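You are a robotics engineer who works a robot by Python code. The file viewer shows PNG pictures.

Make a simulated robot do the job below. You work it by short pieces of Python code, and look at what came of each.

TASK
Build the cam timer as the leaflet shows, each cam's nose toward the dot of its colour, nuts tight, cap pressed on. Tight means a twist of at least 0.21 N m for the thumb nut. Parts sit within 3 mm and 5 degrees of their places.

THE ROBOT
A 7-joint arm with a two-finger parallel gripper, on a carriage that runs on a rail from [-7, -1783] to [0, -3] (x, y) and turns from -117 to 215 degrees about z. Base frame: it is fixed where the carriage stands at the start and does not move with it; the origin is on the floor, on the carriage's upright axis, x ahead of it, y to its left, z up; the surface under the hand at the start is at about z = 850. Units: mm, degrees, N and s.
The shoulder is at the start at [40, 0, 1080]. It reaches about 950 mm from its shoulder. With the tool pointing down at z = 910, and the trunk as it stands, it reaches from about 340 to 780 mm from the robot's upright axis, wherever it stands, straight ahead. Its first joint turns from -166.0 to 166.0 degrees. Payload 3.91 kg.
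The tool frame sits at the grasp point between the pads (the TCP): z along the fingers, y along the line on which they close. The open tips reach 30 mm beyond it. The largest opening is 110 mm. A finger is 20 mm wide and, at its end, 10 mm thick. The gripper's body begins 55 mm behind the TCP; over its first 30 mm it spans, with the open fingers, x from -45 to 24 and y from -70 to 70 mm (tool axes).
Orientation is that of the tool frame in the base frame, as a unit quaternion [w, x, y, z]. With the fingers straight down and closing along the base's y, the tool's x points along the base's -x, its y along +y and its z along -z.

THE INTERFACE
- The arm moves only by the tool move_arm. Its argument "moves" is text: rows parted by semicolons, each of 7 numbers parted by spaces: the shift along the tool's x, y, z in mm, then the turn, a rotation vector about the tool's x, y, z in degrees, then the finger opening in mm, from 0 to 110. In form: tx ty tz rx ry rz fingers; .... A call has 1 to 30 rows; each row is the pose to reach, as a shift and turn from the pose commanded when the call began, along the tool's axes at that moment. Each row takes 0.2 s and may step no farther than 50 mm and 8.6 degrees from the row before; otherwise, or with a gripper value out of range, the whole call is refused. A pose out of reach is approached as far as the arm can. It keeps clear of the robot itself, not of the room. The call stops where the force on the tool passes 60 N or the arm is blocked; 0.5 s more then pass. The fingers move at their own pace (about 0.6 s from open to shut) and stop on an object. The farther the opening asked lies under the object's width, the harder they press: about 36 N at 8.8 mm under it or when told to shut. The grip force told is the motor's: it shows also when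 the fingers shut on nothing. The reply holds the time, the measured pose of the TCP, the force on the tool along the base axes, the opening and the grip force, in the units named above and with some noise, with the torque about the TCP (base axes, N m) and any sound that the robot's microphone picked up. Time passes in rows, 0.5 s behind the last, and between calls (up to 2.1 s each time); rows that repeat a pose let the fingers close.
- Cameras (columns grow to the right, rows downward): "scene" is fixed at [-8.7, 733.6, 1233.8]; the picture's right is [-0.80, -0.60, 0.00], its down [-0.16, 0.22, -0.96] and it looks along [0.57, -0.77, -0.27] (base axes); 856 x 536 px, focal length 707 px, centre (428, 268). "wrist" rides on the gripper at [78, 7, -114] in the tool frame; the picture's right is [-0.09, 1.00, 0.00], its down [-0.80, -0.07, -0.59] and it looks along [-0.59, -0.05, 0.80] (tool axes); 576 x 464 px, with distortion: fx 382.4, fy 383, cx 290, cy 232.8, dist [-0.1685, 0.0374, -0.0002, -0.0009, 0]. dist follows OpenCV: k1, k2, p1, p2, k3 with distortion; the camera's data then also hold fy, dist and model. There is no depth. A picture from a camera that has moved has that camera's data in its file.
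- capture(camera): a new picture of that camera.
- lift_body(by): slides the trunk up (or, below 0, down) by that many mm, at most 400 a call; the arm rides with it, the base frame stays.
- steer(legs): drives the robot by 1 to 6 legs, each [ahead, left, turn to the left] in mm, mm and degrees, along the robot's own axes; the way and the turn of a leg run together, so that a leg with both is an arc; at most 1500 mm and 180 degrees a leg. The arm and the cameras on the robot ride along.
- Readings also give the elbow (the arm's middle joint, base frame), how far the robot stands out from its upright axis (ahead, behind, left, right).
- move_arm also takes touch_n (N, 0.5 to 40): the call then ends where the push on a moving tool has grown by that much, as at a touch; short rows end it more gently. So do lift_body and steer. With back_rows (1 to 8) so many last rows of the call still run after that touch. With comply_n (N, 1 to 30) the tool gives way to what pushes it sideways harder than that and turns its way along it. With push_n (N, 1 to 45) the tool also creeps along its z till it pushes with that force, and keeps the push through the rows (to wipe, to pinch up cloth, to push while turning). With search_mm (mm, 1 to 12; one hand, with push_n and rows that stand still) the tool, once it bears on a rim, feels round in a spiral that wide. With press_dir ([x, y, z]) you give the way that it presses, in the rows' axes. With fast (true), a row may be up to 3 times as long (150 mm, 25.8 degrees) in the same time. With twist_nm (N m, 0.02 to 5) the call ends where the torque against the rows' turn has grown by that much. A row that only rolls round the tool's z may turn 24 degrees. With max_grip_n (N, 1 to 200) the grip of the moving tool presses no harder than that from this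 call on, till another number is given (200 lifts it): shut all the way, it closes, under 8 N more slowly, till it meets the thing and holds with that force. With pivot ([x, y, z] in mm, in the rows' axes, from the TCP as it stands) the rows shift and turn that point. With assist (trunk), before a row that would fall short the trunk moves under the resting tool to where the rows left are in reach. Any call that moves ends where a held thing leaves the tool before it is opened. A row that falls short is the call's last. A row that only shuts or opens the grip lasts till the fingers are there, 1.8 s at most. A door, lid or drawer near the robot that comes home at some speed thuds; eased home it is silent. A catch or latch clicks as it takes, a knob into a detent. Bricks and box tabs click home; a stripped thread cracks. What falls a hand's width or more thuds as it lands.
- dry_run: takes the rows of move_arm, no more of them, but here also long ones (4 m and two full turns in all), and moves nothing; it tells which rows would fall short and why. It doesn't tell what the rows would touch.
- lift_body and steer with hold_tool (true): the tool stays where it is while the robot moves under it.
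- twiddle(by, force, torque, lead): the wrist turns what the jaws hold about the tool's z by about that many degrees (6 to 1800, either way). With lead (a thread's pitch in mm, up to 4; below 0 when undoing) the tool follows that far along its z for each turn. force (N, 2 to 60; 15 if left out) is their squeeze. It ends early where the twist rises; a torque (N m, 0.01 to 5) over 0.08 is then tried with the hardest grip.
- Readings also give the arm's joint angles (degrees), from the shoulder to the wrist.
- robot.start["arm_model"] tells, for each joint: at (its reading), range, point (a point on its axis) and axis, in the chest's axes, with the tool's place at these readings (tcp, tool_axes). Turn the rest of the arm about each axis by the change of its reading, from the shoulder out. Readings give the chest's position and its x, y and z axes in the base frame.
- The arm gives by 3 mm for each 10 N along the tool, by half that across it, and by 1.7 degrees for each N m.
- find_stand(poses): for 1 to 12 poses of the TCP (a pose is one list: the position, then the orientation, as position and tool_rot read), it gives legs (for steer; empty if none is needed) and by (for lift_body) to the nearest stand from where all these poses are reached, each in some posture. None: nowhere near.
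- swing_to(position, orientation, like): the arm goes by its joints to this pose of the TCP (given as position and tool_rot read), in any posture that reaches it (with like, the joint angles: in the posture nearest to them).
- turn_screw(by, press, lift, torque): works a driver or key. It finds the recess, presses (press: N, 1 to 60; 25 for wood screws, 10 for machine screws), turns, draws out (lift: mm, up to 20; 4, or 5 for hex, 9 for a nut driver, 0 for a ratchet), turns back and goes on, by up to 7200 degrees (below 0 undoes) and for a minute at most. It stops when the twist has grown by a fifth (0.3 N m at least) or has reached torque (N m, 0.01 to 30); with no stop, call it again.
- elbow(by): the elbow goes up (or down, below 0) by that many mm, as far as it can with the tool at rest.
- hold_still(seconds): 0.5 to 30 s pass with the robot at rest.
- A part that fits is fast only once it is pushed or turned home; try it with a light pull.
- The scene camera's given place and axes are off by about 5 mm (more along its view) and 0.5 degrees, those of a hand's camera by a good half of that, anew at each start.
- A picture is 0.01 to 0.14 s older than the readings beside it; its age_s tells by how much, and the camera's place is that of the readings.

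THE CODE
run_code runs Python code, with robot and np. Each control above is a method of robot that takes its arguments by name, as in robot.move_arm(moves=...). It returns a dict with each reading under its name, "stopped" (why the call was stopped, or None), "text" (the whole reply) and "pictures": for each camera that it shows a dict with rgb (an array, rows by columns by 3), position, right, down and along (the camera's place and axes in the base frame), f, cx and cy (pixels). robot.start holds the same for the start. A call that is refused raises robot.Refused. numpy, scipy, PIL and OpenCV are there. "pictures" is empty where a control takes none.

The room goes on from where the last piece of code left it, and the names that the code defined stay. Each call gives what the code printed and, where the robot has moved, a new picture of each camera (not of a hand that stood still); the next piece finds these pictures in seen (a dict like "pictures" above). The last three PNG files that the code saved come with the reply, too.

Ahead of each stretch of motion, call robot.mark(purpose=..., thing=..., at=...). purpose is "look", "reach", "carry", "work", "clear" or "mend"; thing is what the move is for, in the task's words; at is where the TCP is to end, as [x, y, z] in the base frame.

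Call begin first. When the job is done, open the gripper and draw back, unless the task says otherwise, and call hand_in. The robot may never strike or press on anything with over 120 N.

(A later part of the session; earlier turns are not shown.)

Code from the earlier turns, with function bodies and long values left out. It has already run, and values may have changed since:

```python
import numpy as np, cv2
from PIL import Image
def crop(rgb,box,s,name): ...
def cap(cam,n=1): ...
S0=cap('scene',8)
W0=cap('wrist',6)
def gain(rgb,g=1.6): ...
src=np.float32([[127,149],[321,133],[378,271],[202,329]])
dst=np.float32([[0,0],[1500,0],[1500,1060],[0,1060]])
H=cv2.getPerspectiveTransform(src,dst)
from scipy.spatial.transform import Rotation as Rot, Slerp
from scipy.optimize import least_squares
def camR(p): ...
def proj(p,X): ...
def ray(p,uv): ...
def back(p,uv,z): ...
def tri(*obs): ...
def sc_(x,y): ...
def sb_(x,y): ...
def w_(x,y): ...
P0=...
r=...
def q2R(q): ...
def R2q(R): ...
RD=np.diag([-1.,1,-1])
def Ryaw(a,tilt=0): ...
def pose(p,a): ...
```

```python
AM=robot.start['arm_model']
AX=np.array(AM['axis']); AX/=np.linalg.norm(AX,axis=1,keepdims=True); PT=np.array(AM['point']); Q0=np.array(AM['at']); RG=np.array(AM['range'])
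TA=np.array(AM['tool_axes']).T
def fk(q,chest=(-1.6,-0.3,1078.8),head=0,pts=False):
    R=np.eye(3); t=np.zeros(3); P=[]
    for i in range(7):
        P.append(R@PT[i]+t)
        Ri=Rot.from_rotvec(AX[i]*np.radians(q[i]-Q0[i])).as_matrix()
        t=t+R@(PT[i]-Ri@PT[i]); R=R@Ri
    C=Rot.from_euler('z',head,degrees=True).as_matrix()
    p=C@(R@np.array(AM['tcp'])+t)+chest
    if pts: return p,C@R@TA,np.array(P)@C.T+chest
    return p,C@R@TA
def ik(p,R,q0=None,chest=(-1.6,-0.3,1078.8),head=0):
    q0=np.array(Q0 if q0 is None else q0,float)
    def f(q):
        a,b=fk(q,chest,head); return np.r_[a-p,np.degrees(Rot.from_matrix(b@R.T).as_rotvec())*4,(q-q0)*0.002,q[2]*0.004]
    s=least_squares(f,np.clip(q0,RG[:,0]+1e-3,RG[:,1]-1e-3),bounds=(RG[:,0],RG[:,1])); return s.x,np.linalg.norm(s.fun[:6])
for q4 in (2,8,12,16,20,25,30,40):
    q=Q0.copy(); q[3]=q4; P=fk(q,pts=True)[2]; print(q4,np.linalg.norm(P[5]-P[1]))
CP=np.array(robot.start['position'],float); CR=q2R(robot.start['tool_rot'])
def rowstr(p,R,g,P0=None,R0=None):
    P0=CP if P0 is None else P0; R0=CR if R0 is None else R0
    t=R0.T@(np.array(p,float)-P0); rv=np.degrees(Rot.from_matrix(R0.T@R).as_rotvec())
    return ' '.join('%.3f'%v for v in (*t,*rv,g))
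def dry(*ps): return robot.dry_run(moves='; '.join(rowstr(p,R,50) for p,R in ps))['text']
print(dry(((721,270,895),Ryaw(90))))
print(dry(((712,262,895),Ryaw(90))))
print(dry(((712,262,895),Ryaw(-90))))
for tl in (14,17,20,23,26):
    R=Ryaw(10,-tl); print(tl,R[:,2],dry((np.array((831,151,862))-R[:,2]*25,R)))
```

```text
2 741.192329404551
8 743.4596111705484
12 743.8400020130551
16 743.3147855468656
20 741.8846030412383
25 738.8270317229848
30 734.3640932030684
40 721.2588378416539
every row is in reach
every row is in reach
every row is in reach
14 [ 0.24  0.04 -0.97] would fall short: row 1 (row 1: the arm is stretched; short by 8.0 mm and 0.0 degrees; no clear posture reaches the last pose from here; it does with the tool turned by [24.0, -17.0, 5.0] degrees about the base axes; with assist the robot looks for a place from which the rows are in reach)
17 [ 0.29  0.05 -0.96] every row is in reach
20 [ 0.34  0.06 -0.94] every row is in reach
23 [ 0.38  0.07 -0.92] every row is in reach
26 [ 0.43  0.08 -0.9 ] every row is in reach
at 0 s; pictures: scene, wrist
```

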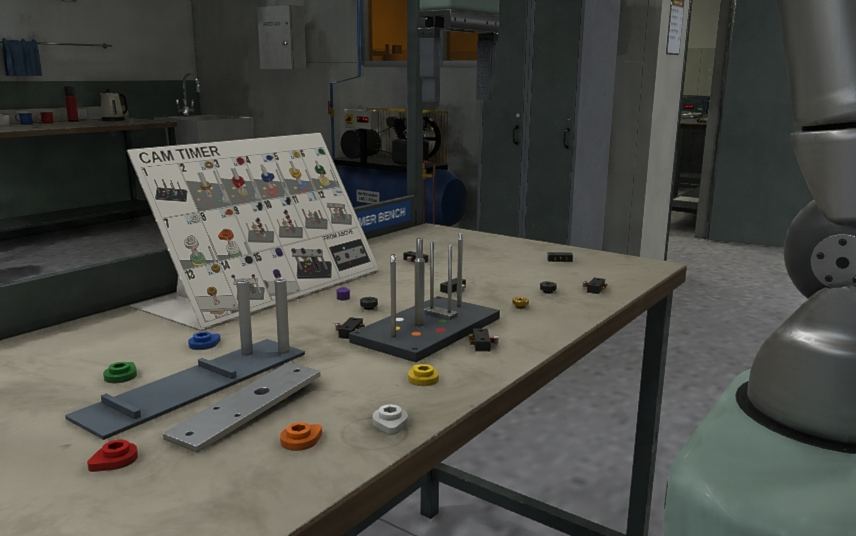

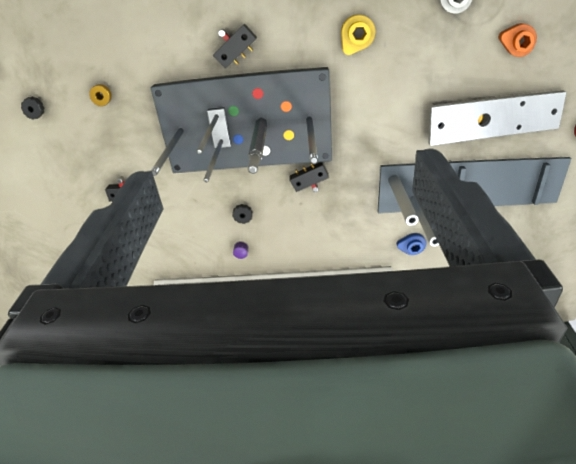

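```python
import pickle
LOG=[]; VIEWS=[]
ST=dict(p=CP.copy(),yaw=0.,tilt=0.,g=110.)
CR=Ryaw(0)
def plan(wps,v=42,w=8.2,ramp=1.6,start=None):
    s=start or ST
    cur=np.r_[s['p'],s['yaw'],s['tilt'],s['g']]; pts=[cur]; rad=[0]
    for wp in wps:
        n=pts[-1].copy()
        if 'p' in wp: n[:3]=wp['p']
        if 'd' in wp: n[:3]+=wp['d']
        if 'z' in wp: n[2]=wp['z']
        for i,k in((3,'yaw'),(4,'tilt'),(5,'g')):
            if k in wp: n[i]=wp[k]
        pts.append(n); rad.append(wp.get('r',0))
    def L(a,b): return max(np.linalg.norm(b[:3]-a[:3]),1e-6)
    D=[pts[0]]
    for i in range(1,len(pts)):
        if i<len(pts)-1 and rad[i]>0:
            fa=min(rad[i]/L(pts[i-1],pts[i]),0.5 if rad[i-1]>0 else 0.95); fb=min(rad[i]/L(pts[i],pts[i+1]),0.5 if rad[i+1]>0 and i+1<len(pts)-1 else 0.95)
            a=pts[i]+(pts[i-1]-pts[i])*fa; b=pts[i]+(pts[i+1]-pts[i])*fb
            l=D[-1]; D+=[l+(a-l)*t for t in np.linspace(0,1,60)[1:]]
            D+=[(1-t)**2*a+2*t*(1-t)*pts[i]+t*t*b for t in np.linspace(0,1,60)[1:]]
        else:
            l=D[-1]; D+=[l+(pts[i]-l)*t for t in np.linspace(0,1,60)[1:]]
    D=np.array(D); d=np.diff(D,axis=0)
    c=np.maximum(np.linalg.norm(d[:,:3],axis=1)/v,np.hypot(d[:,3],d[:,4])/w)+1e-9
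    S=np.r_[0,np.cumsum(c)]; T=S[-1]
    n=max(int(np.ceil(T+ramp)),1 if T<0.05 else 2)
    tt=np.linspace(0,n,n*50+1); rr=max(min(ramp,n/2),1e-3); vel=np.clip(np.minimum(tt,n-tt)/rr,0,1); ss=np.r_[0,np.cumsum((vel[1:]+vel[:-1])/2)]; ss=ss/ss[-1]*T
    return np.array([[np.interp(x,S,D[:,k]) for k in range(6)] for x in ss[50::50]])
def show(r,tag=''):
    R=q2R(r['tool_rot']); e=np.degrees(Rot.from_matrix(R@Ryaw(ST['yaw'],ST['tilt']).T).as_rotvec())
    print(tag,'t',r['time'],'stop',r['stopped'],'pos',r['position'],'err',np.array(r['position'])-ST['p'],'rot err',e,'F',r['force'],'M',r['wrist_torque'],'gap',r['finger_gap'],r['gripper_force'],'q',r['joint angles'])
    for l in r['text'].split('\n'):
        if l.split(':')[0] not in ('time','position','tool_rot','force','wrist_torque','finger_gap','gripper_force','joint angles','elbow','trunk travel left (down, up)','robot x, y, heading','stands out','chest position','chest axes'): print('   |',l)
def run(rows,tag='',quiet=False,**kw):
    global LAST
    rows=np.atleast_2d(rows)
    for i in range(0,len(rows),30):
        ch=rows[i:i+30]; R0=Ryaw(ST['yaw'],ST['tilt'])
        r=robot.move_arm(moves='; '.join(rowstr(x[:3],Ryaw(x[3],x[4]),x[5],ST['p'],R0) for x in ch),**kw)
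        x=ch[-1]; ST.update(p=x[:3].copy(),yaw=x[3],tilt=x[4],g=x[5]); LAST=r
        LOG.append((tag,dict(ST),{k:v for k,v in r.items() if k!='pictures'}))
        if not quiet: show(r,tag)
        if r['stopped']: break
    return r
def go(wps,tag='',v=42,w=8.2,hold=0,**kw):
    rows=plan(wps,v,w)
    if hold: rows=np.vstack([rows]+[rows[-1]]*hold)
    return run(rows,tag,**kw)
def view(name,n=3):
    p=cap('wrist',n); p['name']=name; p['st']=dict(ST); p['rd']={k:v for k,v in LAST.items() if k not in('pictures','text')}; VIEWS.append(p); return p
def mark(purpose,thing,at): robot.mark(purpose=purpose,thing=thing,at=[round(float(x),1) for x in at])
mark('reach','top plate (lies on the washer)',(610,250,884))
r=go([dict(p=(606,250,1040),yaw=-88,g=82,r=50),dict(p=(610,250,985),yaw=-94)],'to plate')
print(r['text']); print(r['pictures'].keys())
V=view('plate_pre')
print({k:v for k,v in V.items() if k not in('rgb',)})
crop(V['rgb'],(0,0,576,464),2.5,'a.png')
```

```text
to plate t 3.7 stop None pos [612.1, 250.1, 985.3] err [2.1 0.1 0.3] rot err [ 0.16 -0.17  0.03] F [0.6, -0.1, -0.3] M [0.01, 0.02, 0.0] gap 81.8 0.1 q [-27.7, 43.9, -7.0, 74.8, 5.5, 61.5, 114.1]
   | joints allow a turn about the tool's z of: [80.0, -320.0]
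time: 3.7
position: [612.1, 250.1, 985.3]
tool_rot: [0.0, 0.731, 0.682, 0.002]
force: [0.6, -0.1, -0.3]
wrist_torque: [0.01, 0.02, 0.0]
finger_gap: 81.8
gripper_force: 0.1
joint angles: [-27.7, 43.9, -7.0, 74.8, 5.5, 61.5, 114.1]
elbow: [299.3, 128.3, 1326.5]
joints allow a turn about the tool's z of: [80.0, -320.0]
trunk travel left (down, up): [-525.0, 65.0]
robot x, y, heading: [-0.8, 0.4, 0.0]
stands out: [670.0, 209.0, 353.0, 1994.0]
chest position: [-1.6, -0.3, 1078.8]
chest axes: [[1.0, 0.0, 0.0], [0.0, 1.0, 0.0], [0.0, 0.0, 1.0]]
dict_keys([])
{'position': array([ 625.8,  327.6, 1098.7]), 'right': array([ 0.99, -0.16,  0.  ]), 'down': array([-0.13, -0.79,  0.59]), 'along': array([-0.09, -0.59, -0.8 ]), 'f': 382.4, 'cx': 290.0, 'cy': 232.8, 'fy': 383.0, 'dist': array([-0.17,  0.04, -0.  , -0.  ,  0.  ]), 'model': 'radial', 'age_s': 0.016, 'name': 'plate_pre', 'st': {'p': array([610., 250., 985.]), 'yaw': np.float64(-94.0), 'tilt': np.float64(0.0), 'g': np.float64(82.0)}, 'rd': {'stopped': None, 'time': 3.7, 'position': [612.1, 250.1, 985.3], 'tool_rot': [0.0, 0.731, 0.682, 0.002], 'force': [0.6, -0.1, -0.3], 'wrist_torque': [0.01, 0.02, 0.0], 'finger_gap': 81.8, 'gripper_force': 0.1, 'joint angles': [-27.7, 43.9, -7.0, 74.8, 5.5, 61.5, 114.1], 'elbow': [299.3, 128.3, 1326.5], "joints allow a turn about the tool's z of": [80.0, -320.0], 'trunk travel left (down, up)': [-525.0, 65.0], 'robot x, y, heading': [-0.8, 0.4, 0.0], 'stands out': [670.0, 209.0, 353.0, 1994.0], 'chest position': [-1.6, -0.3, 1078.8], 'chest axes': [[1.0, 0.0, 0.0], [0.0, 1.0, 0.0], [0.0, 0.0, 1.0]]}}
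at 4 s; pictures: scene, wrist, a.png
```

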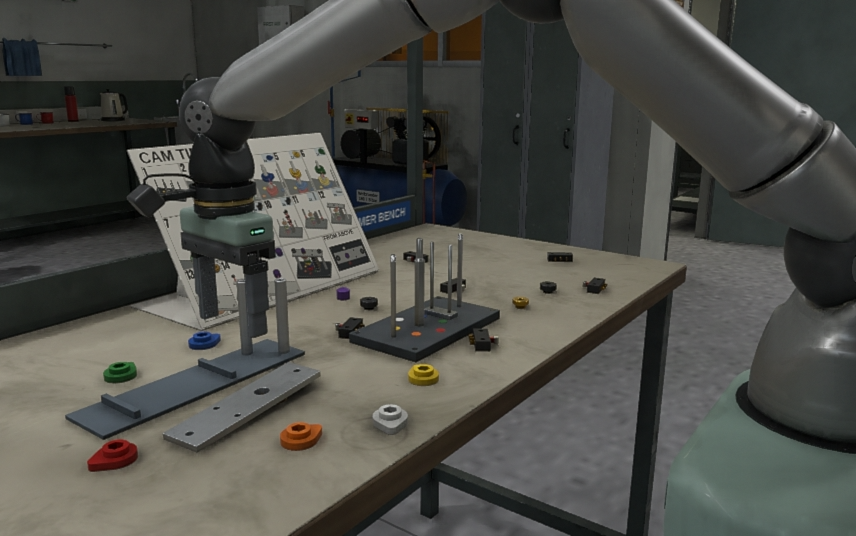

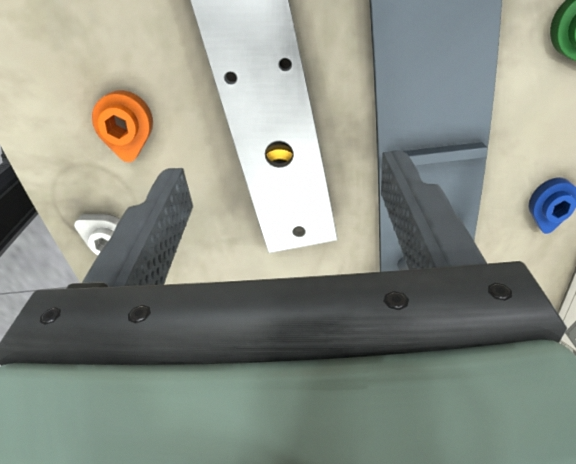

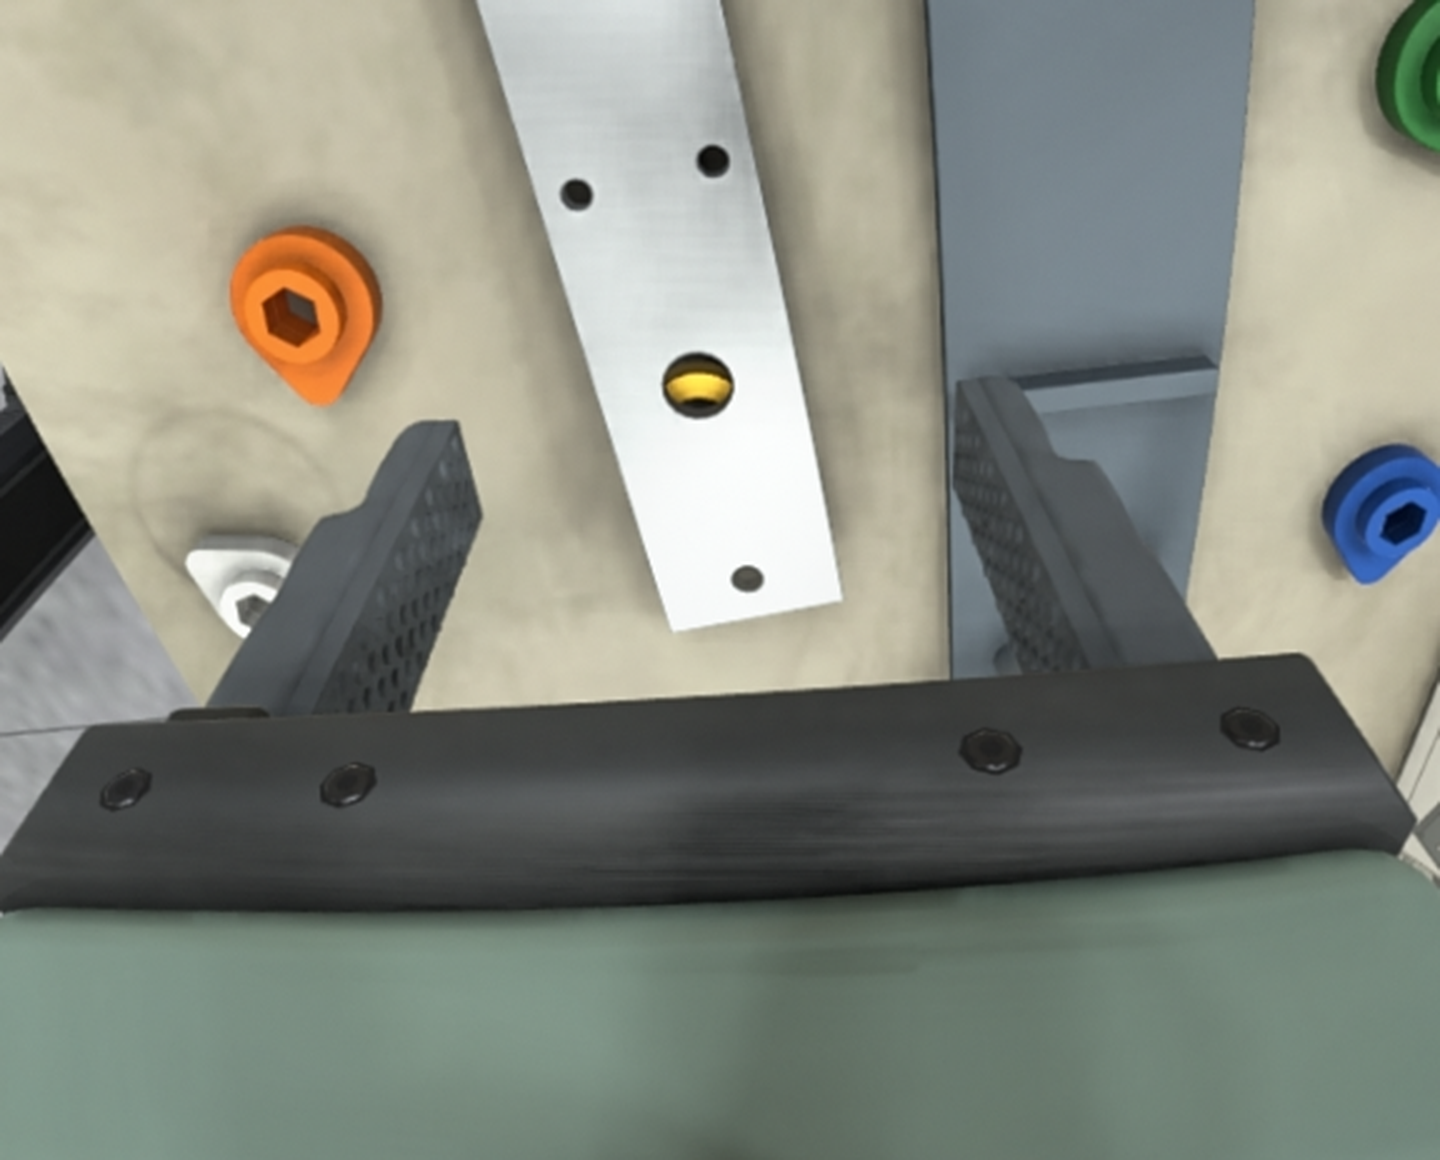

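```python
S1=cap('scene',4)
crop(gain(S1['rgb']),(110,130,310,350),6,'a.png')
V1=V
im=V['rgb']
crop(im,(60,40,360,270),5,'b.png')
crop(im,(350,100,576,290),6,'c.png')
print(fk(LAST['joint angles'])[0], fk(robot.start['joint angles'])[0])
for p,rd in((W0,robot.start),(V1,LAST)):
    R=q2R(rd['tool_rot']); print(R.T@(p['position']-np.array(rd['position'])), np.round(camR(p)@R,4).tolist())
    print(np.round(camR(p),5).tolist())
```

```text
[611.36 248.81 983.67] [ 495.11  -32.04 1228.23]
[  75.8     7.33 -114.99] [[-0.088, 0.9961, 0.0009], [-0.8013, -0.0702, -0.5942], [-0.5919, -0.0529, 0.8043]]
[[0.088, 0.9961, 0.0011], [0.8013, -0.0714, 0.5941], [0.5919, -0.0513, -0.8044]]
[  78.59    8.61 -113.15] [[-0.0893, 0.9961, 0.002], [-0.7994, -0.0705, -0.5967], [-0.5941, -0.0549, 0.8024]]
[[0.9875, -0.1581, 0.0005], [-0.1274, -0.7942, 0.5942], [-0.0936, -0.5867, -0.8043]]
at 4 s; pictures: a.png, b.png, c.png
```

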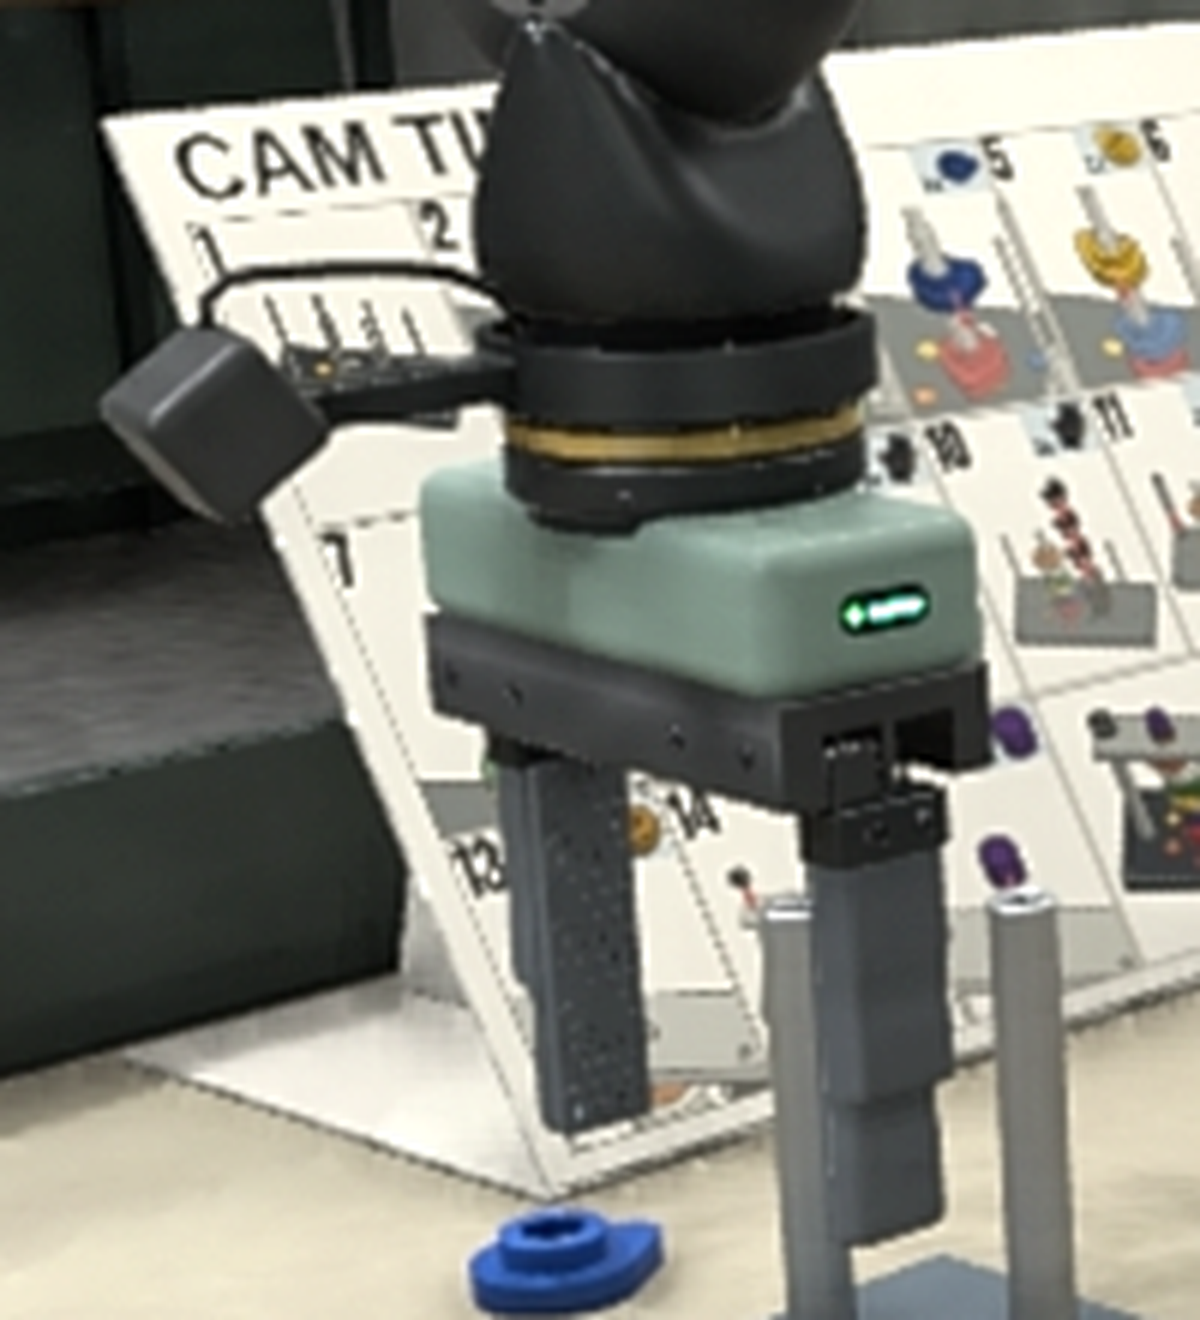

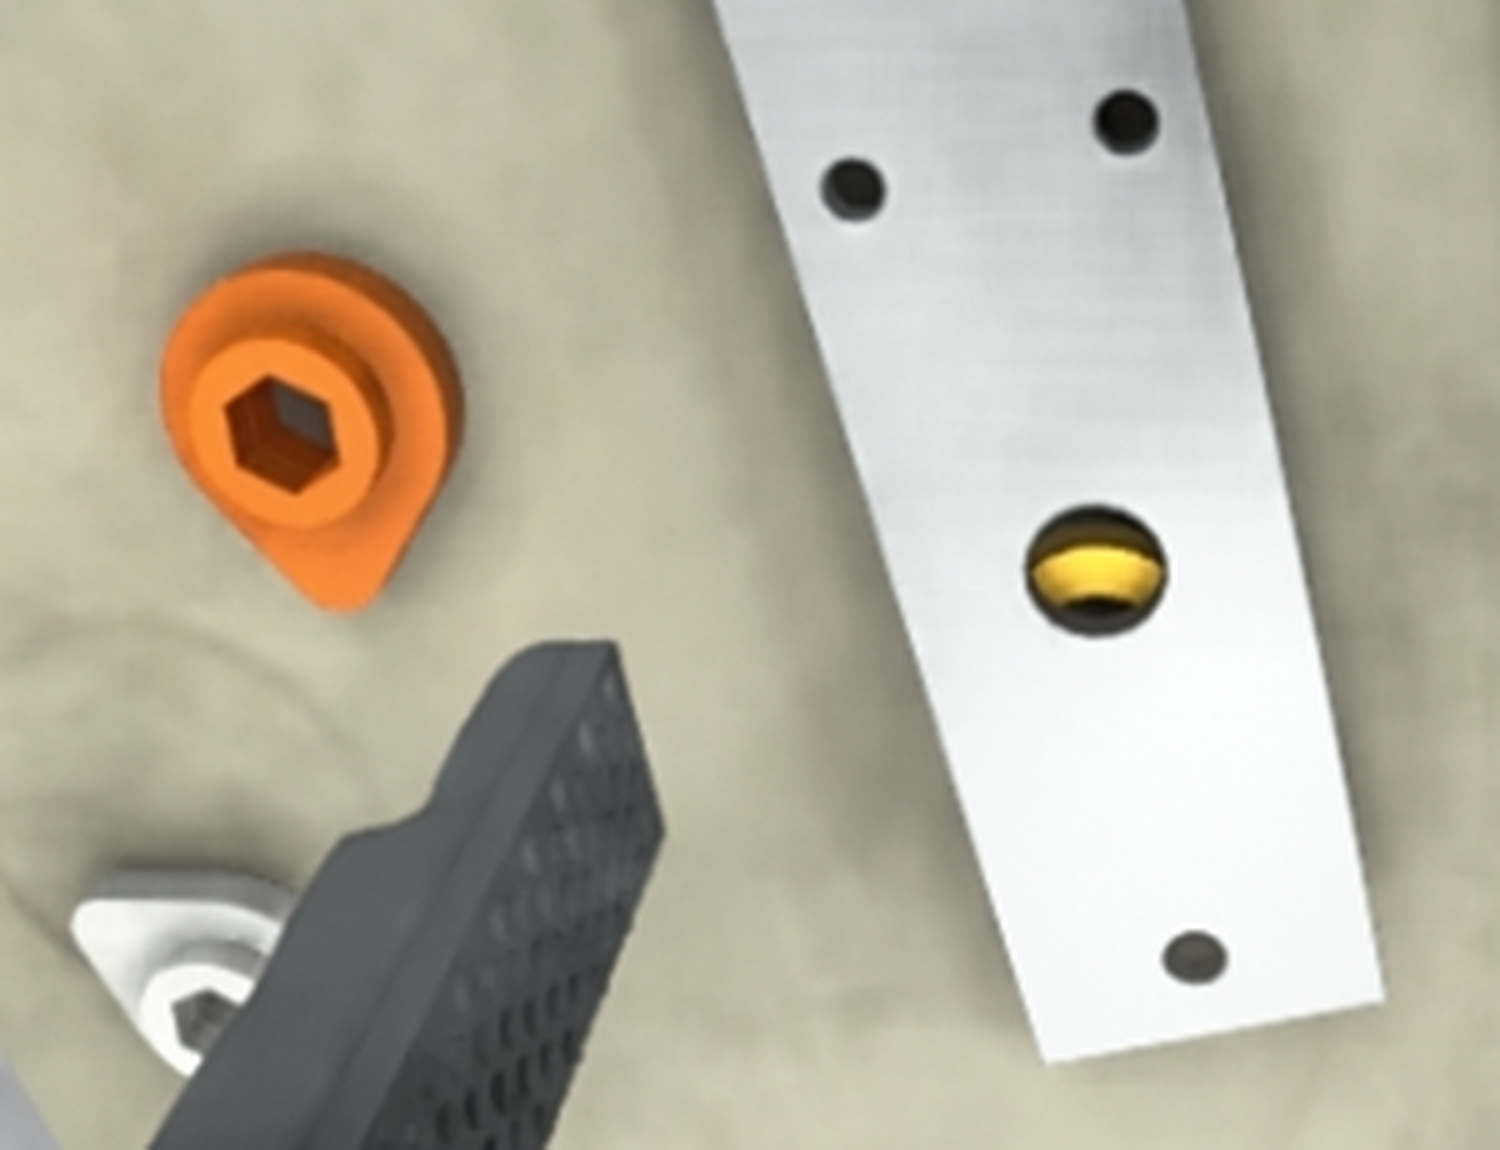

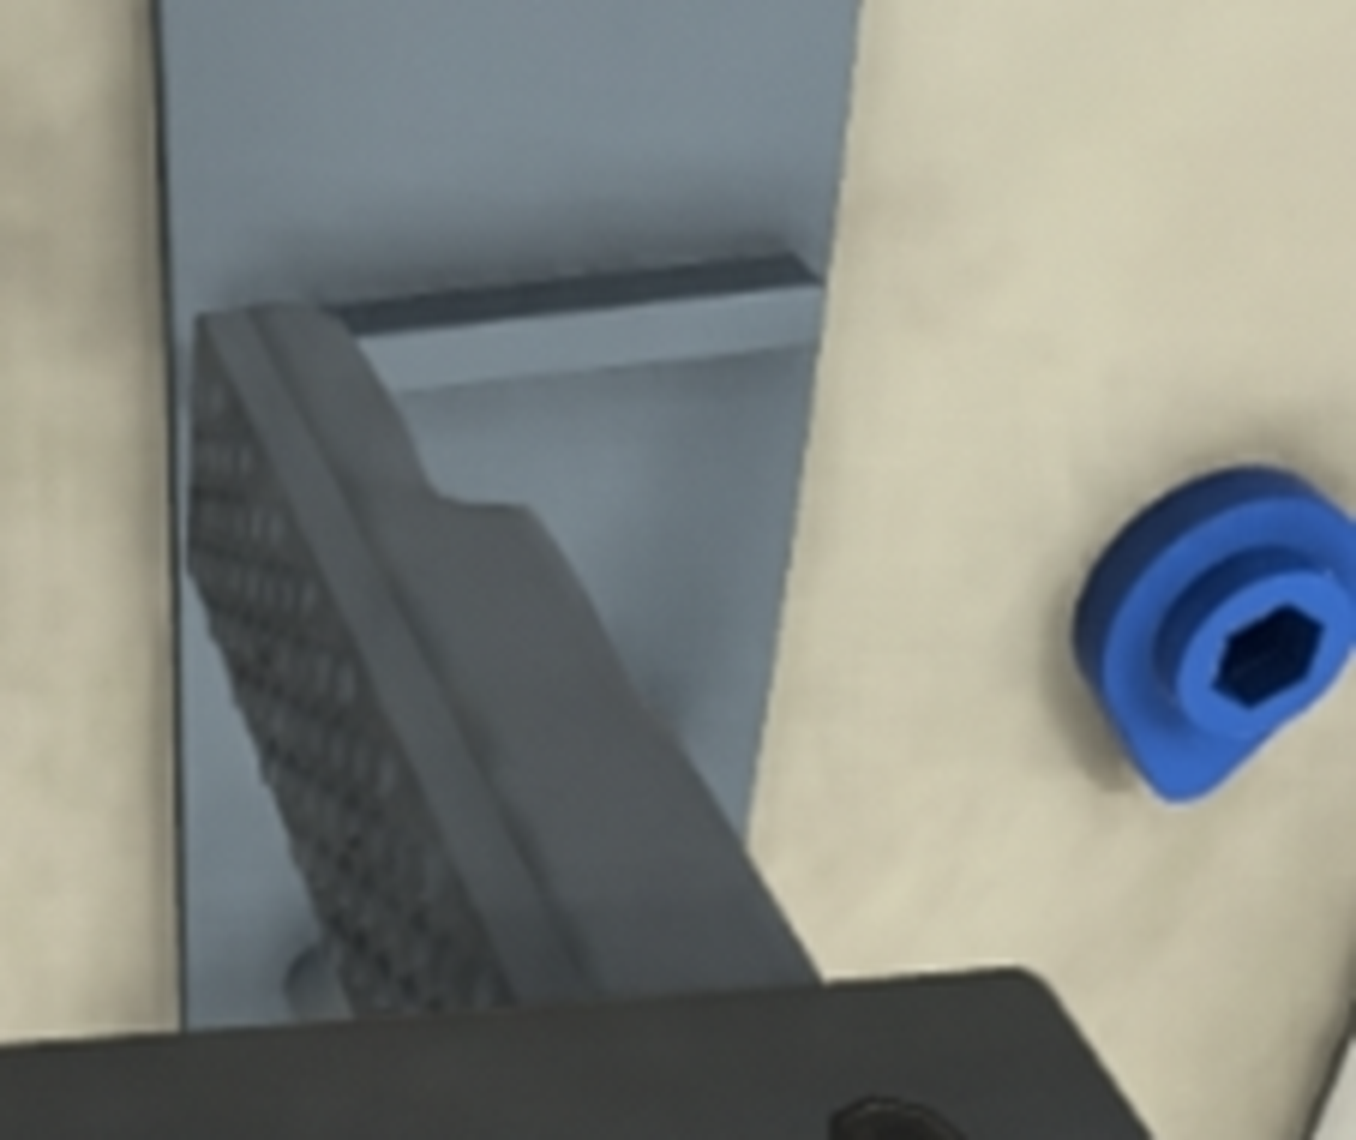

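```python
from scipy.ndimage import map_coordinates, gaussian_filter
def samp(img,uv):
    uv=np.asarray(uv); sh=uv.shape[:-1]; u=uv.reshape(-1,2)
    return np.stack([map_coordinates(img[...,c].astype(float),[u[:,1],u[:,0]],order=1,mode='nearest') for c in range(3)],-1).reshape(*sh,3)
def edges(img,uv,nrm,rng=3.,sign=0,chan=None):
    s=np.arange(-rng-1,rng+1.01,0.2); P=uv[:,None,:]+s[None,:,None]*nrm[:,None,:]
    tg=np.c_[-nrm[:,1],nrm[:,0]][:,None,:]
    I=(samp(img,P)*2+samp(img,P+tg*0.8)+samp(img,P-tg*0.8))/4
    G=gaussian_filter(I,(0,3,0),order=(0,1,0))*5
    if chan is not None: g=G@np.array(chan,float); g=g*sign if sign else np.abs(g)
    elif sign: g=G.mean(-1)*sign
    else: g=np.linalg.norm(G,axis=-1)/1.73
    g=g[:,5:-5]; s=s[5:-5]; k=np.argmax(g,1); ok=(k>0)&(k<len(s)-1); k=np.clip(k,1,len(s)-2); i=np.arange(len(k))
    a,b,c=g[i,k-1],g[i,k],g[i,k+1]; off=s[k]+0.2*np.clip(0.5*(a-c)/(a-2*b+c-1e-9),-1,1)
    ok&=(uv[:,0]>2)&(uv[:,1]>2)&(uv[:,0]<img.shape[1]-3)&(uv[:,1]<img.shape[0]-3)
    return uv+off[:,None]*nrm,b*ok
def fitshape(views,fn,x0,rng=(3,2,1.5),sign=0,chan=None,minG=3,prior=None,mask=None,ret=False):
    # fn(x)->(points Nx3, outward normals Nx3); views: list of pictures
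    x=np.array(x0,float); x00=x.copy()
    for rg in rng:
        E=[]
        for j,p in enumerate(views):
            X,N=fn(x); uv=proj(p,X); T=np.cross([0,0,1.],N); t=proj(p,X+T*0.05)-uv; n=np.c_[t[:,1],-t[:,0]]; n/=np.linalg.norm(n,axis=1,keepdims=True)
            n*=np.sign(((proj(p,X+N*0.05)-uv)*n).sum(1))[:,None]
            e,g=edges(p['rgb'],uv,n,rg,sign,chan); ok=g>minG
            if mask is not None: ok&=mask(j,X,uv)
            E.append((e,n,ok))
        def f(x):
            X,_=fn(x); o=[((proj(p,X)-e)*n).sum(1)[ok] for p,(e,n,ok) in zip(views,E)]
            if prior is not None: o.append((x-x00)*np.array(prior))
            return np.concatenate(o)
        s=least_squares(f,x,loss='cauchy',f_scale=0.35); x=s.x
    info=(round(float(np.median(np.abs(s.fun))),2),[int(e[2].sum()) for e in E])
    return (x,info,E) if ret else (x,info)
def circ(c,r,n=40,a0=0,a1=360):
    a=np.radians(np.linspace(a0,a1,n,endpoint=False)); N=np.c_[np.cos(a),np.sin(a),0*a]; return np.array(c,float)+r*N,N
def poly(V,n=6,m=0.15):
    V=np.array(V,float); X=[];N=[]
    for a,b in zip(V,np.roll(V,-1,0)):
        d=(b-a)/np.linalg.norm(b-a)
        for t in np.linspace(m,1-m,n): X.append(a+(b-a)*t); N.append([d[1],-d[0],0])
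    return np.array(X),np.array(N)
def hexa(c,R,ang,n=6): return poly([np.array(c,float)+R*np.array([np.cos(t),np.sin(t),0]) for t in np.radians(ang+np.arange(6)*60)],n,0.2)
def cat(*s): return np.vstack([a[0] for a in s]),np.vstack([a[1] for a in s])
def over(p,Xs,box,s,name,g=1.0):
    im=np.array(crop(gain(p['rgb'],g),box,s,name))
    for X,col in Xs:
        for u,v in proj(p,X):
            if abs(u)<5000 and abs(v)<5000: cv2.circle(im,(int((u+.5-box[0])*s),int((v+.5-box[1])*s)),2,col,-1)
    Image.fromarray(im).save(name)
def cen(p,uv,z,r,hexang=None,**kw):
    c=back(p,uv,z)
    if hexang is None: x,i=fitshape([p],lambda x:circ((x[0],x[1],z),x[2]),[c[0],c[1],r],**kw)
    else: x,i=fitshape([p],lambda x:hexa((x[0],x[1],z),x[2],x[3]),[c[0],c[1],r,hexang],**kw)
    u=proj(p,(x[0],x[1],z))[0]; return u,x,i
def b1(x,y): return np.array([60+x/5-.5,40+y/5-.5])
def c1(x,y): return np.array([350+x/6-.5,100+y/6-.5])
OBS={}  # point -> list of (view, uv, sigma)
def obs(name,p,uv,sg=0.3): OBS.setdefault(name,[]); OBS[name]=[o for o in OBS[name] if o[0] is not p]+[(p,np.array(uv,float),sg)]
S0['name']='scene'; W0['name']='start'; W0['rd']=robot.start
RAD={'red':6,'orange':6,'green':6,'white':6,'pl h1':4.5,'pl h2':4.5,'pl big':9.5,'pl s1':4,'pl s2':4}
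for k,(a,b) in P0.items():
    X,_=tri((S0,a),(W0,b)); obs(k,S0,a,0.5)
    if k in RAD and k!='white':
        u,x,i=cen(W0,b,X[2],RAD[k],rng=(1.5,1)); print(k,u-b,x,i); obs(k,W0,u,0.2)
    else: obs(k,W0,b,0.5 if k!='postR top' else 2)
for k,uv,z in(('pl h1',b1(1195,957),866),('pl big',b1(1097,570),863),('pl s1',b1(1126,122),860),('pl s2',b1(854,189),860)):
    u,x,i=cen(V1,uv,z,RAD[k]); print(k,u-uv,x,i); obs(k,V1,u,0.2)
for k,uv,z,a in(('ocam',b1(282,434),864,-90),('bcam',c1(1267,657),864,-90)):
    u,x,i=cen(V1,uv,z,9.3,a); print(k,u-uv,x,i); obs(k,V1,u,0.2)
obs('pl cA',V1,b1(1046,1064),.4); obs('pl cB',V1,b1(1386,999),.4)
obs('pl cA',W0,[340+460/5-.5,536/5-.5],.5); obs('pl cB',W0,[340+451/5-.5,730/5-.5],.5); obs('pl cA',S0,sb_(973,398),.6)
# finger tip corners in the tool frame
TIP=[((10,-40.9,30),b1(615,641)),((-10,-40.9,30),b1(666,830)),((10,40.9,30),c1(197,314)),((-10,40.9,30),c1(187,570)),
     ((10,54.9,30),np.array([340+382/5-.5,753/5-.5])),((-10,-54.9,30),w_(409,521)),((10,-54.9,30),w_(383,428))]
Rct=camR(V1)@Ryaw(-94); MC=np.array([78.4,7.3,-114])
toolcam=dict(V1); toolcam.update(position=MC,right=Rct[0],down=Rct[1],along=Rct[2])
for X,uv in TIP: print(X,proj(toolcam,X)[0]-uv)
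```

```text
red [-0.12  0.05] [554.08 -77.49   6.72] (0.03, [40])
orange [0.28 0.22] [574.23 -43.39   6.88] (0.03, [40])
green [0.13 0.3 ] [ 573.61 -111.62    6.44] (0.05, [40])
pl h1 [-0.04  0.2 ] [612.92 161.12   4.19] (0.06, [40])
pl big [-0.01  0.46] [608.32 223.15   9.12] (0.09, [40])
pl h2 [0.2 0.1] [601.27 332.3    4.23] (0.04, [40])
pl s1 [0.17 0.05] [622.22 280.12   3.34] (0.07, [40])
pl s2 [-0.15  0.04] [587.42 277.21   3.45] (0.06, [40])
pl h1 [0.02 0.29] [605.33 158.31   4.83] (0.06, [40])
pl big [-0.19  0.55] [601.29 221.46   9.62] (0.05, [40])
pl s1 [0.09 0.24] [614.87 278.1    3.85] (0.06, [40])
pl s2 [-0.15  0.3 ] [580.55 275.72   3.88] (0.05, [40])
ocam [0.01 0.26] [ 498.96  260.41    8.49 -100.58] (0.04, [36])
bcam [0.26 0.  ] [816.14 145.33   8.38 -92.45] (0.1, [36])
(10, -40.9, 30) [7.93 0.28]
(-10, -40.9, 30) [7.99 2.21]
(10, 40.9, 30) [3.48 0.27]
(-10, 40.9, 30) [ 2.95 -0.7 ]
(10, 54.9, 30) [ 3.13 -0.03]
(-10, -54.9, 30) [7.98 2.29]
(10, -54.9, 30) [6.33 0.44]
at 4 s; pictures: none, as the robot has not moved
```

```python
def isw(p): return 'dist' in p
def corr(p,cal=None,dv=None):
    cal=CAL if cal is None else cal
    c=cal[:6] if isw(p) else cal[6:12]; R=camR(p); U,_,Vt=np.linalg.svd(R); R=U@Vt
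    q=dict(p); q['position']=p['position']+R.T@c[:3]; R2=Rot.from_rotvec(np.radians(c[3:])).as_matrix()@R
    if dv is None: dv=p.get('dv')
    if dv is not None:
        q['position']=q['position']+dv[:3]; R2=R2@Rot.from_rotvec(np.radians(dv[3:])).as_matrix().T
    q['right'],q['down'],q['along']=R2; return q
CAL=np.zeros(15); PTS={}; CONS=[]
def ba(verbose=True,sv=0.15,sr=0.02,tips=True):
    global CAL
    names=[k for k,o in OBS.items() if len(o)>=2]
    vs=[]
    for k in names:
        for o in OBS[k]:
            if not any(o[0] is v for v in vs): vs.append(o[0])
    X0=np.array([tri(*[(corr(p),uv) for p,uv,s in OBS[k]])[0] for k in names])
    per=[[(names.index(k),o[1],o[2]) for k in names for o in OBS[k] if o[0] is v] for v in vs]
    per=[(np.array([a[0] for a in l]),np.array([a[1] for a in l]),np.array([a[2] for a in l])) for l in per]
    nv=len(vs)
    def f(x,det=False):
        cal=x[:15]; dv=x[15:15+6*nv].reshape(nv,6); X=x[15+6*nv:].reshape(-1,3); o=[]
        for v,d,(ii,uv,sg) in zip(vs,dv,per): o.append(((proj(corr(v,cal,d),X[ii])-uv)/sg[:,None]).ravel())
        if det: return o
        if tips:
            tc=corr(toolcam,cal,np.zeros(6))
            for T,uv in TIP: o.append((proj(tc,(T[0]*(1+cal[12]/10),T[1]+np.sign(T[1])*cal[13],T[2]+cal[14]))[0]-uv)/0.7)
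        o+= [cal/np.array([2.5,2.5,3.5,.4,.4,.4,4,4,7,.6,.6,.6,.7,1,.7]),(dv/np.array([sv]*3+[sr]*3)).ravel()]
        D=dict(zip(names,X))
        for c in CONS: o.append(np.atleast_1d(c(D)))
        return np.concatenate(o)
    s=least_squares(f,np.r_[CAL,np.zeros(6*nv),X0.ravel()],loss='soft_l1',f_scale=1.5,x_scale='jac',max_nfev=40)
    CAL=s.x[:15]; C=np.linalg.inv(s.jac.T@s.jac); sd=np.sqrt(np.diag(C))
    for v,d in zip(vs,s.x[15:15+6*nv].reshape(nv,6)): v['dv']=d.copy()
    PTS.update(dict(zip(names,s.x[15+6*nv:].reshape(-1,3))))
    print('cal',CAL,'\nsd ',sd[:15])
    for v,r,(ii,uv,sg) in zip(vs,f(s.x,True),per):
        r=r.reshape(-1,2); print(v['name'],len(r),'rms/sig %.2f'%np.sqrt((r**2).mean()),v['dv'],[(names[i],(e*g).round(1).tolist()) for i,e,g in zip(ii,r,sg) if np.abs(e).max()>3])
    if verbose:
        for k,sdv in zip(names,sd[15+6*nv:].reshape(-1,3)):
            if verbose is True or k in verbose: print('  ',k,PTS[k],sdv)
CONS=[lambda D:np.diff([D[k][2] for k in('red','orange','green','white')])/0.2,
      lambda D:np.diff([D[k][2] for k in('ycam','ocam','bcam')])/0.3,
      lambda D:np.diff([D[k][2] for k in('rack c1','rack c2','rack c3','rack c4')])/0.7]
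ba()
```

```text
cal [ 2.67  1.13  0.31 -0.3   0.02  0.4   3.01 -0.3  -1.51 -0.07 -0.61  0.21 -0.31  0.97  0.05] 
sd  [0.3  0.56 1.64 0.14 0.08 0.12 2.39 2.25 2.4  0.13 0.15 0.13 0.19 0.47 0.68]
scene 33 rms/sig 0.38 [-0. -0.  0. -0.  0. -0.] []
start 34 rms/sig 0.40 [-0.    0.01 -0.   -0.    0.    0.  ] []
plate_pre 8 rms/sig 0.17 [ 0.01 -0.    0.   -0.   -0.   -0.  ] []
   red [551.66 -75.54 865.39] [0.73 0.58 1.5 ]
   orange [571.37 -41.7  865.41] [0.68 0.53 1.49]
   green [ 571.23 -109.22  865.42] [0.8  0.62 1.49]
   white [629.46 -75.2  865.43] [0.99 0.83 1.5 ]
   postL top [590.91 -13.51 987.04] [0.73 0.58 1.62]
   shaft top [591.04 -75.6  998.47] [0.84 0.65 1.68]
   rodfar top [ 607.8  -130.7   980.49] [1.   0.82 1.76]
   rodnear top [ 574.1  -130.54  980.96] [0.93 0.79 1.74]
   postR top [ 589.32 -181.06  987.45] [1.96 2.56 1.94]
   c1 [529.61  14.07 862.28] [0.76 0.74 1.55]
   c2 [ 528.62 -208.43  864.  ] [1.14 1.13 1.83]
   c3 [651.85  13.97 864.28] [0.99 0.79 1.71]
   bush [ 530.51 -281.72  864.97] [1.3  1.41 1.97]
   nut1 [ 532.43 -387.64  866.76] [1.54 1.94 2.18]
   nut2 [ 730.64 -122.49  866.72] [1.42 1.05 1.95]
   cap [ 801.11 -136.07  866.17] [1.97 1.26 2.15]
   ycam [489.34  51.64 865.47] [0.69 0.75 1.4 ]
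   ocam [501.49 259.91 865.51] [0.6  0.67 1.39]
   bcam [816.51 148.32 865.49] [0.72 0.59 1.45]
   pl h1 [608.18 160.53 868.93] [0.3  0.49 1.44]
   pl big [603.72 222.24 865.28] [0.3  0.53 1.45]
   pl h2 [596.02 330.03 858.41] [0.51 0.74 1.59]
   pl s1 [616.82 278.21 861.52] [0.32 0.57 1.55]
   pl s2 [582.8  275.78 862.2 ] [0.37 0.59 1.47]
   sp1 [692.97 104.55 959.82] [0.77 0.66 1.67]
   sp2 [729.54 138.32 959.92] [0.83 0.7  1.73]
   sw h [482.73 -83.13 865.12] [0.89 0.83 1.6 ]
   sw h2 [ 503.08 -110.71  865.52] [0.94 0.88 1.66]
   rack c1 [670.64  85.28 853.65] [1.   0.84 1.66]
   rack c2 [749.06  84.74 853.81] [1.24 0.95 1.67]
   rack c3 [671.72 384.13 853.74] [0.9  0.88 1.71]
   rack c4 [749.7  384.73 854.09] [1.07 0.91 1.8 ]
   pl cA [582.53 144.76 869.82] [0.42 0.63 1.49]
   pl cB [635.8  148.64 868.95] [0.4  0.67 1.62]
at 4 s; pictures: none, as the robot has not moved
```

```python
def tcp(p):
    R=camR(p).T@Rct; U,_,Vt=np.linalg.svd(R); R=U@Vt
    return p['position']-R@MC,R
def sync(p,do=True):
    t,R=tcp(p); e=np.degrees(Rot.from_matrix(R@Ryaw(ST['yaw'],ST['tilt']).T).as_rotvec())
    print('cam tcp',t,'diff',t-ST['p'],'rot',e)
    if do: ST['p']=t.copy()
Sc=corr(S0)
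for n,uv in dict(r1a=sb_(667,400),r1b=sb_(548,355),r2a=sb_(325,542),r2b=sb_(200,483)).items(): print(n,back(Sc,uv,862))
print(tri((Sc,sb_(548,355)),(corr(V1),c1(818,343))), tri((Sc,sb_(535,360)),(corr(V1),c1(822,286))))
sync(V1)
pc=(PTS['pl h1']+PTS['pl h2'])/2; R=Ryaw(-85.9,-3.5)
tgt=pc+R[:,2]*8.5-R[:,2]*30; print(tgt)
mark('reach','top plate',tgt)
r=go([dict(p=tgt-R[:,2]*45,yaw=-85.9,tilt=-3.5,g=72,r=20),dict(p=tgt)],'down',v=30)
V=view('plate_at'); sync(V,False)
r=go([dict(g=40)],'grip',max_grip_n=30,hold=1)
V=view('plate_grip'); sync(V,False)
```

```text
r1a [681.18 198.76 862.  ]
r1b [749.23 198.53 862.  ]
r2a [679.52 334.53 862.  ]
r2b [750.54 334.88 862.  ]
(array([746.24, 200.51, 863.46]), [array([ 0.1, -0. ]), array([ 0.1, -0.1])]) (array([745.44, 207.46, 863.83]), [array([-0.4,  0.1]), array([-0.3,  0.6])])
cam tcp [613.05 249.9  984.7 ] diff [ 3.05 -0.1  -0.3 ] rot [ 0. -0.  0.]
[602.01 246.59 885.13]
down t 5.0 stop None pos [600.5, 245.6, 891.7] err [-1.51 -0.99  6.57] rot err [0.16 0.38 0.02] F [-0.8, -0.4, 13.2] M [0.06, 0.55, 0.01] gap 73.0 0.5 q [-28.8, 50.3, -6.6, 79.3, 2.7, 52.1, 108.6]
   | joints allow a turn about the tool's z of: [90.0, -320.0]
cam tcp [600.38 245.42 891.84] diff [-1.63 -1.16  6.71] rot [0.18 0.39 0.07]
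grip t 6.6 stop None pos [598.4, 247.4, 893.0] err [-3.61  0.81  7.87] rot err [0.73 0.48 0.18] F [-3.6, 1.1, 14.6] M [0.09, 0.42, 0.0] gap 40.2 1.7 q [-28.6, 50.1, -6.3, 79.5, 3.0, 52.1, 108.3]
   | mean force: [-3.36, 1.01, 13.94]
   | joints allow a turn about the tool's z of: [90.0, -320.0]
cam tcp [600.4  246.16 892.95] diff [-1.61 -0.42  7.81] rot [0.52 0.45 0.17]
at 7 s; pictures: scene, wrist
```

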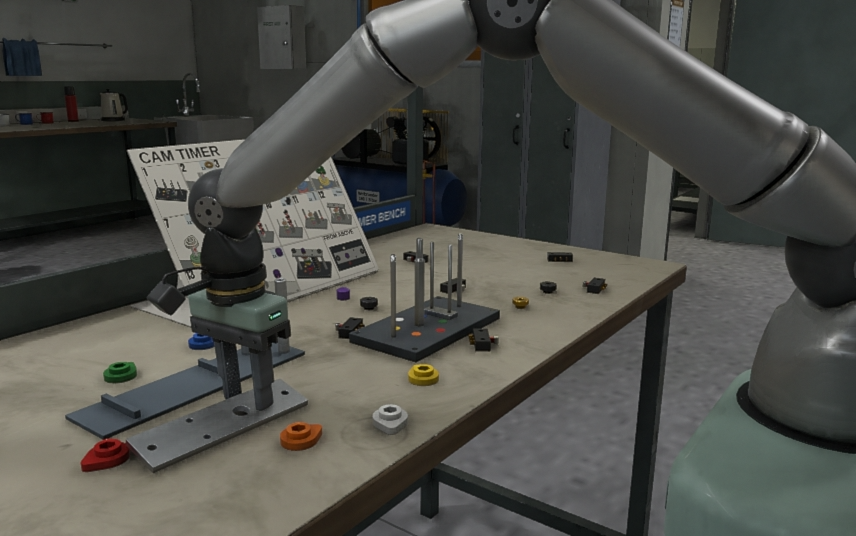

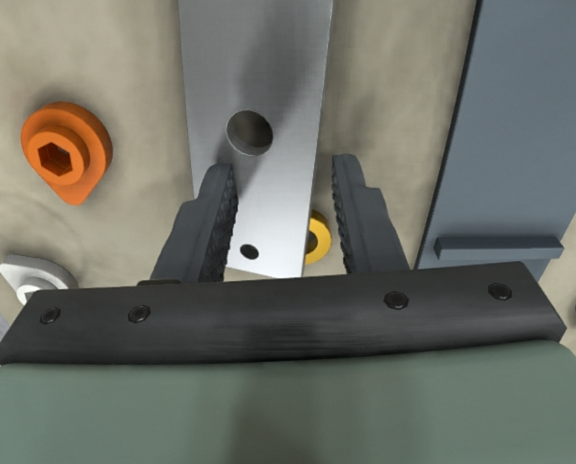

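```python
S2=cap('scene',4)
crop(gain(S2['rgb']),(60,300,360,490),4.8,'a.png')
crop(VIEWS[-2]['rgb'],(0,0,576,330),2.5,'b.png')
crop(VIEWS[-1]['rgb'],(0,0,576,330),2.5,'c.png')
print(plan([dict(p=tgt-R[:,2]*45,yaw=-85.9,tilt=-3.5,g=72,r=20),dict(p=tgt)],v=30,start=dict(p=np.array([613.05,249.9,984.7]),yaw=-94,tilt=0,g=82)))
```

```text
[[611.19 249.81 975.64 -92.66  -0.58  80.34]
 [605.89 249.54 949.91 -88.84  -2.23  75.63]
 [602.14 248.68 920.59 -86.1   -3.41  72.25]
 [601.97 247.15 894.37 -85.9   -3.5   72.  ]
 [602.01 246.59 885.13 -85.9   -3.5   72.  ]]
at 7 s; pictures: a.png, b.png, c.png
```

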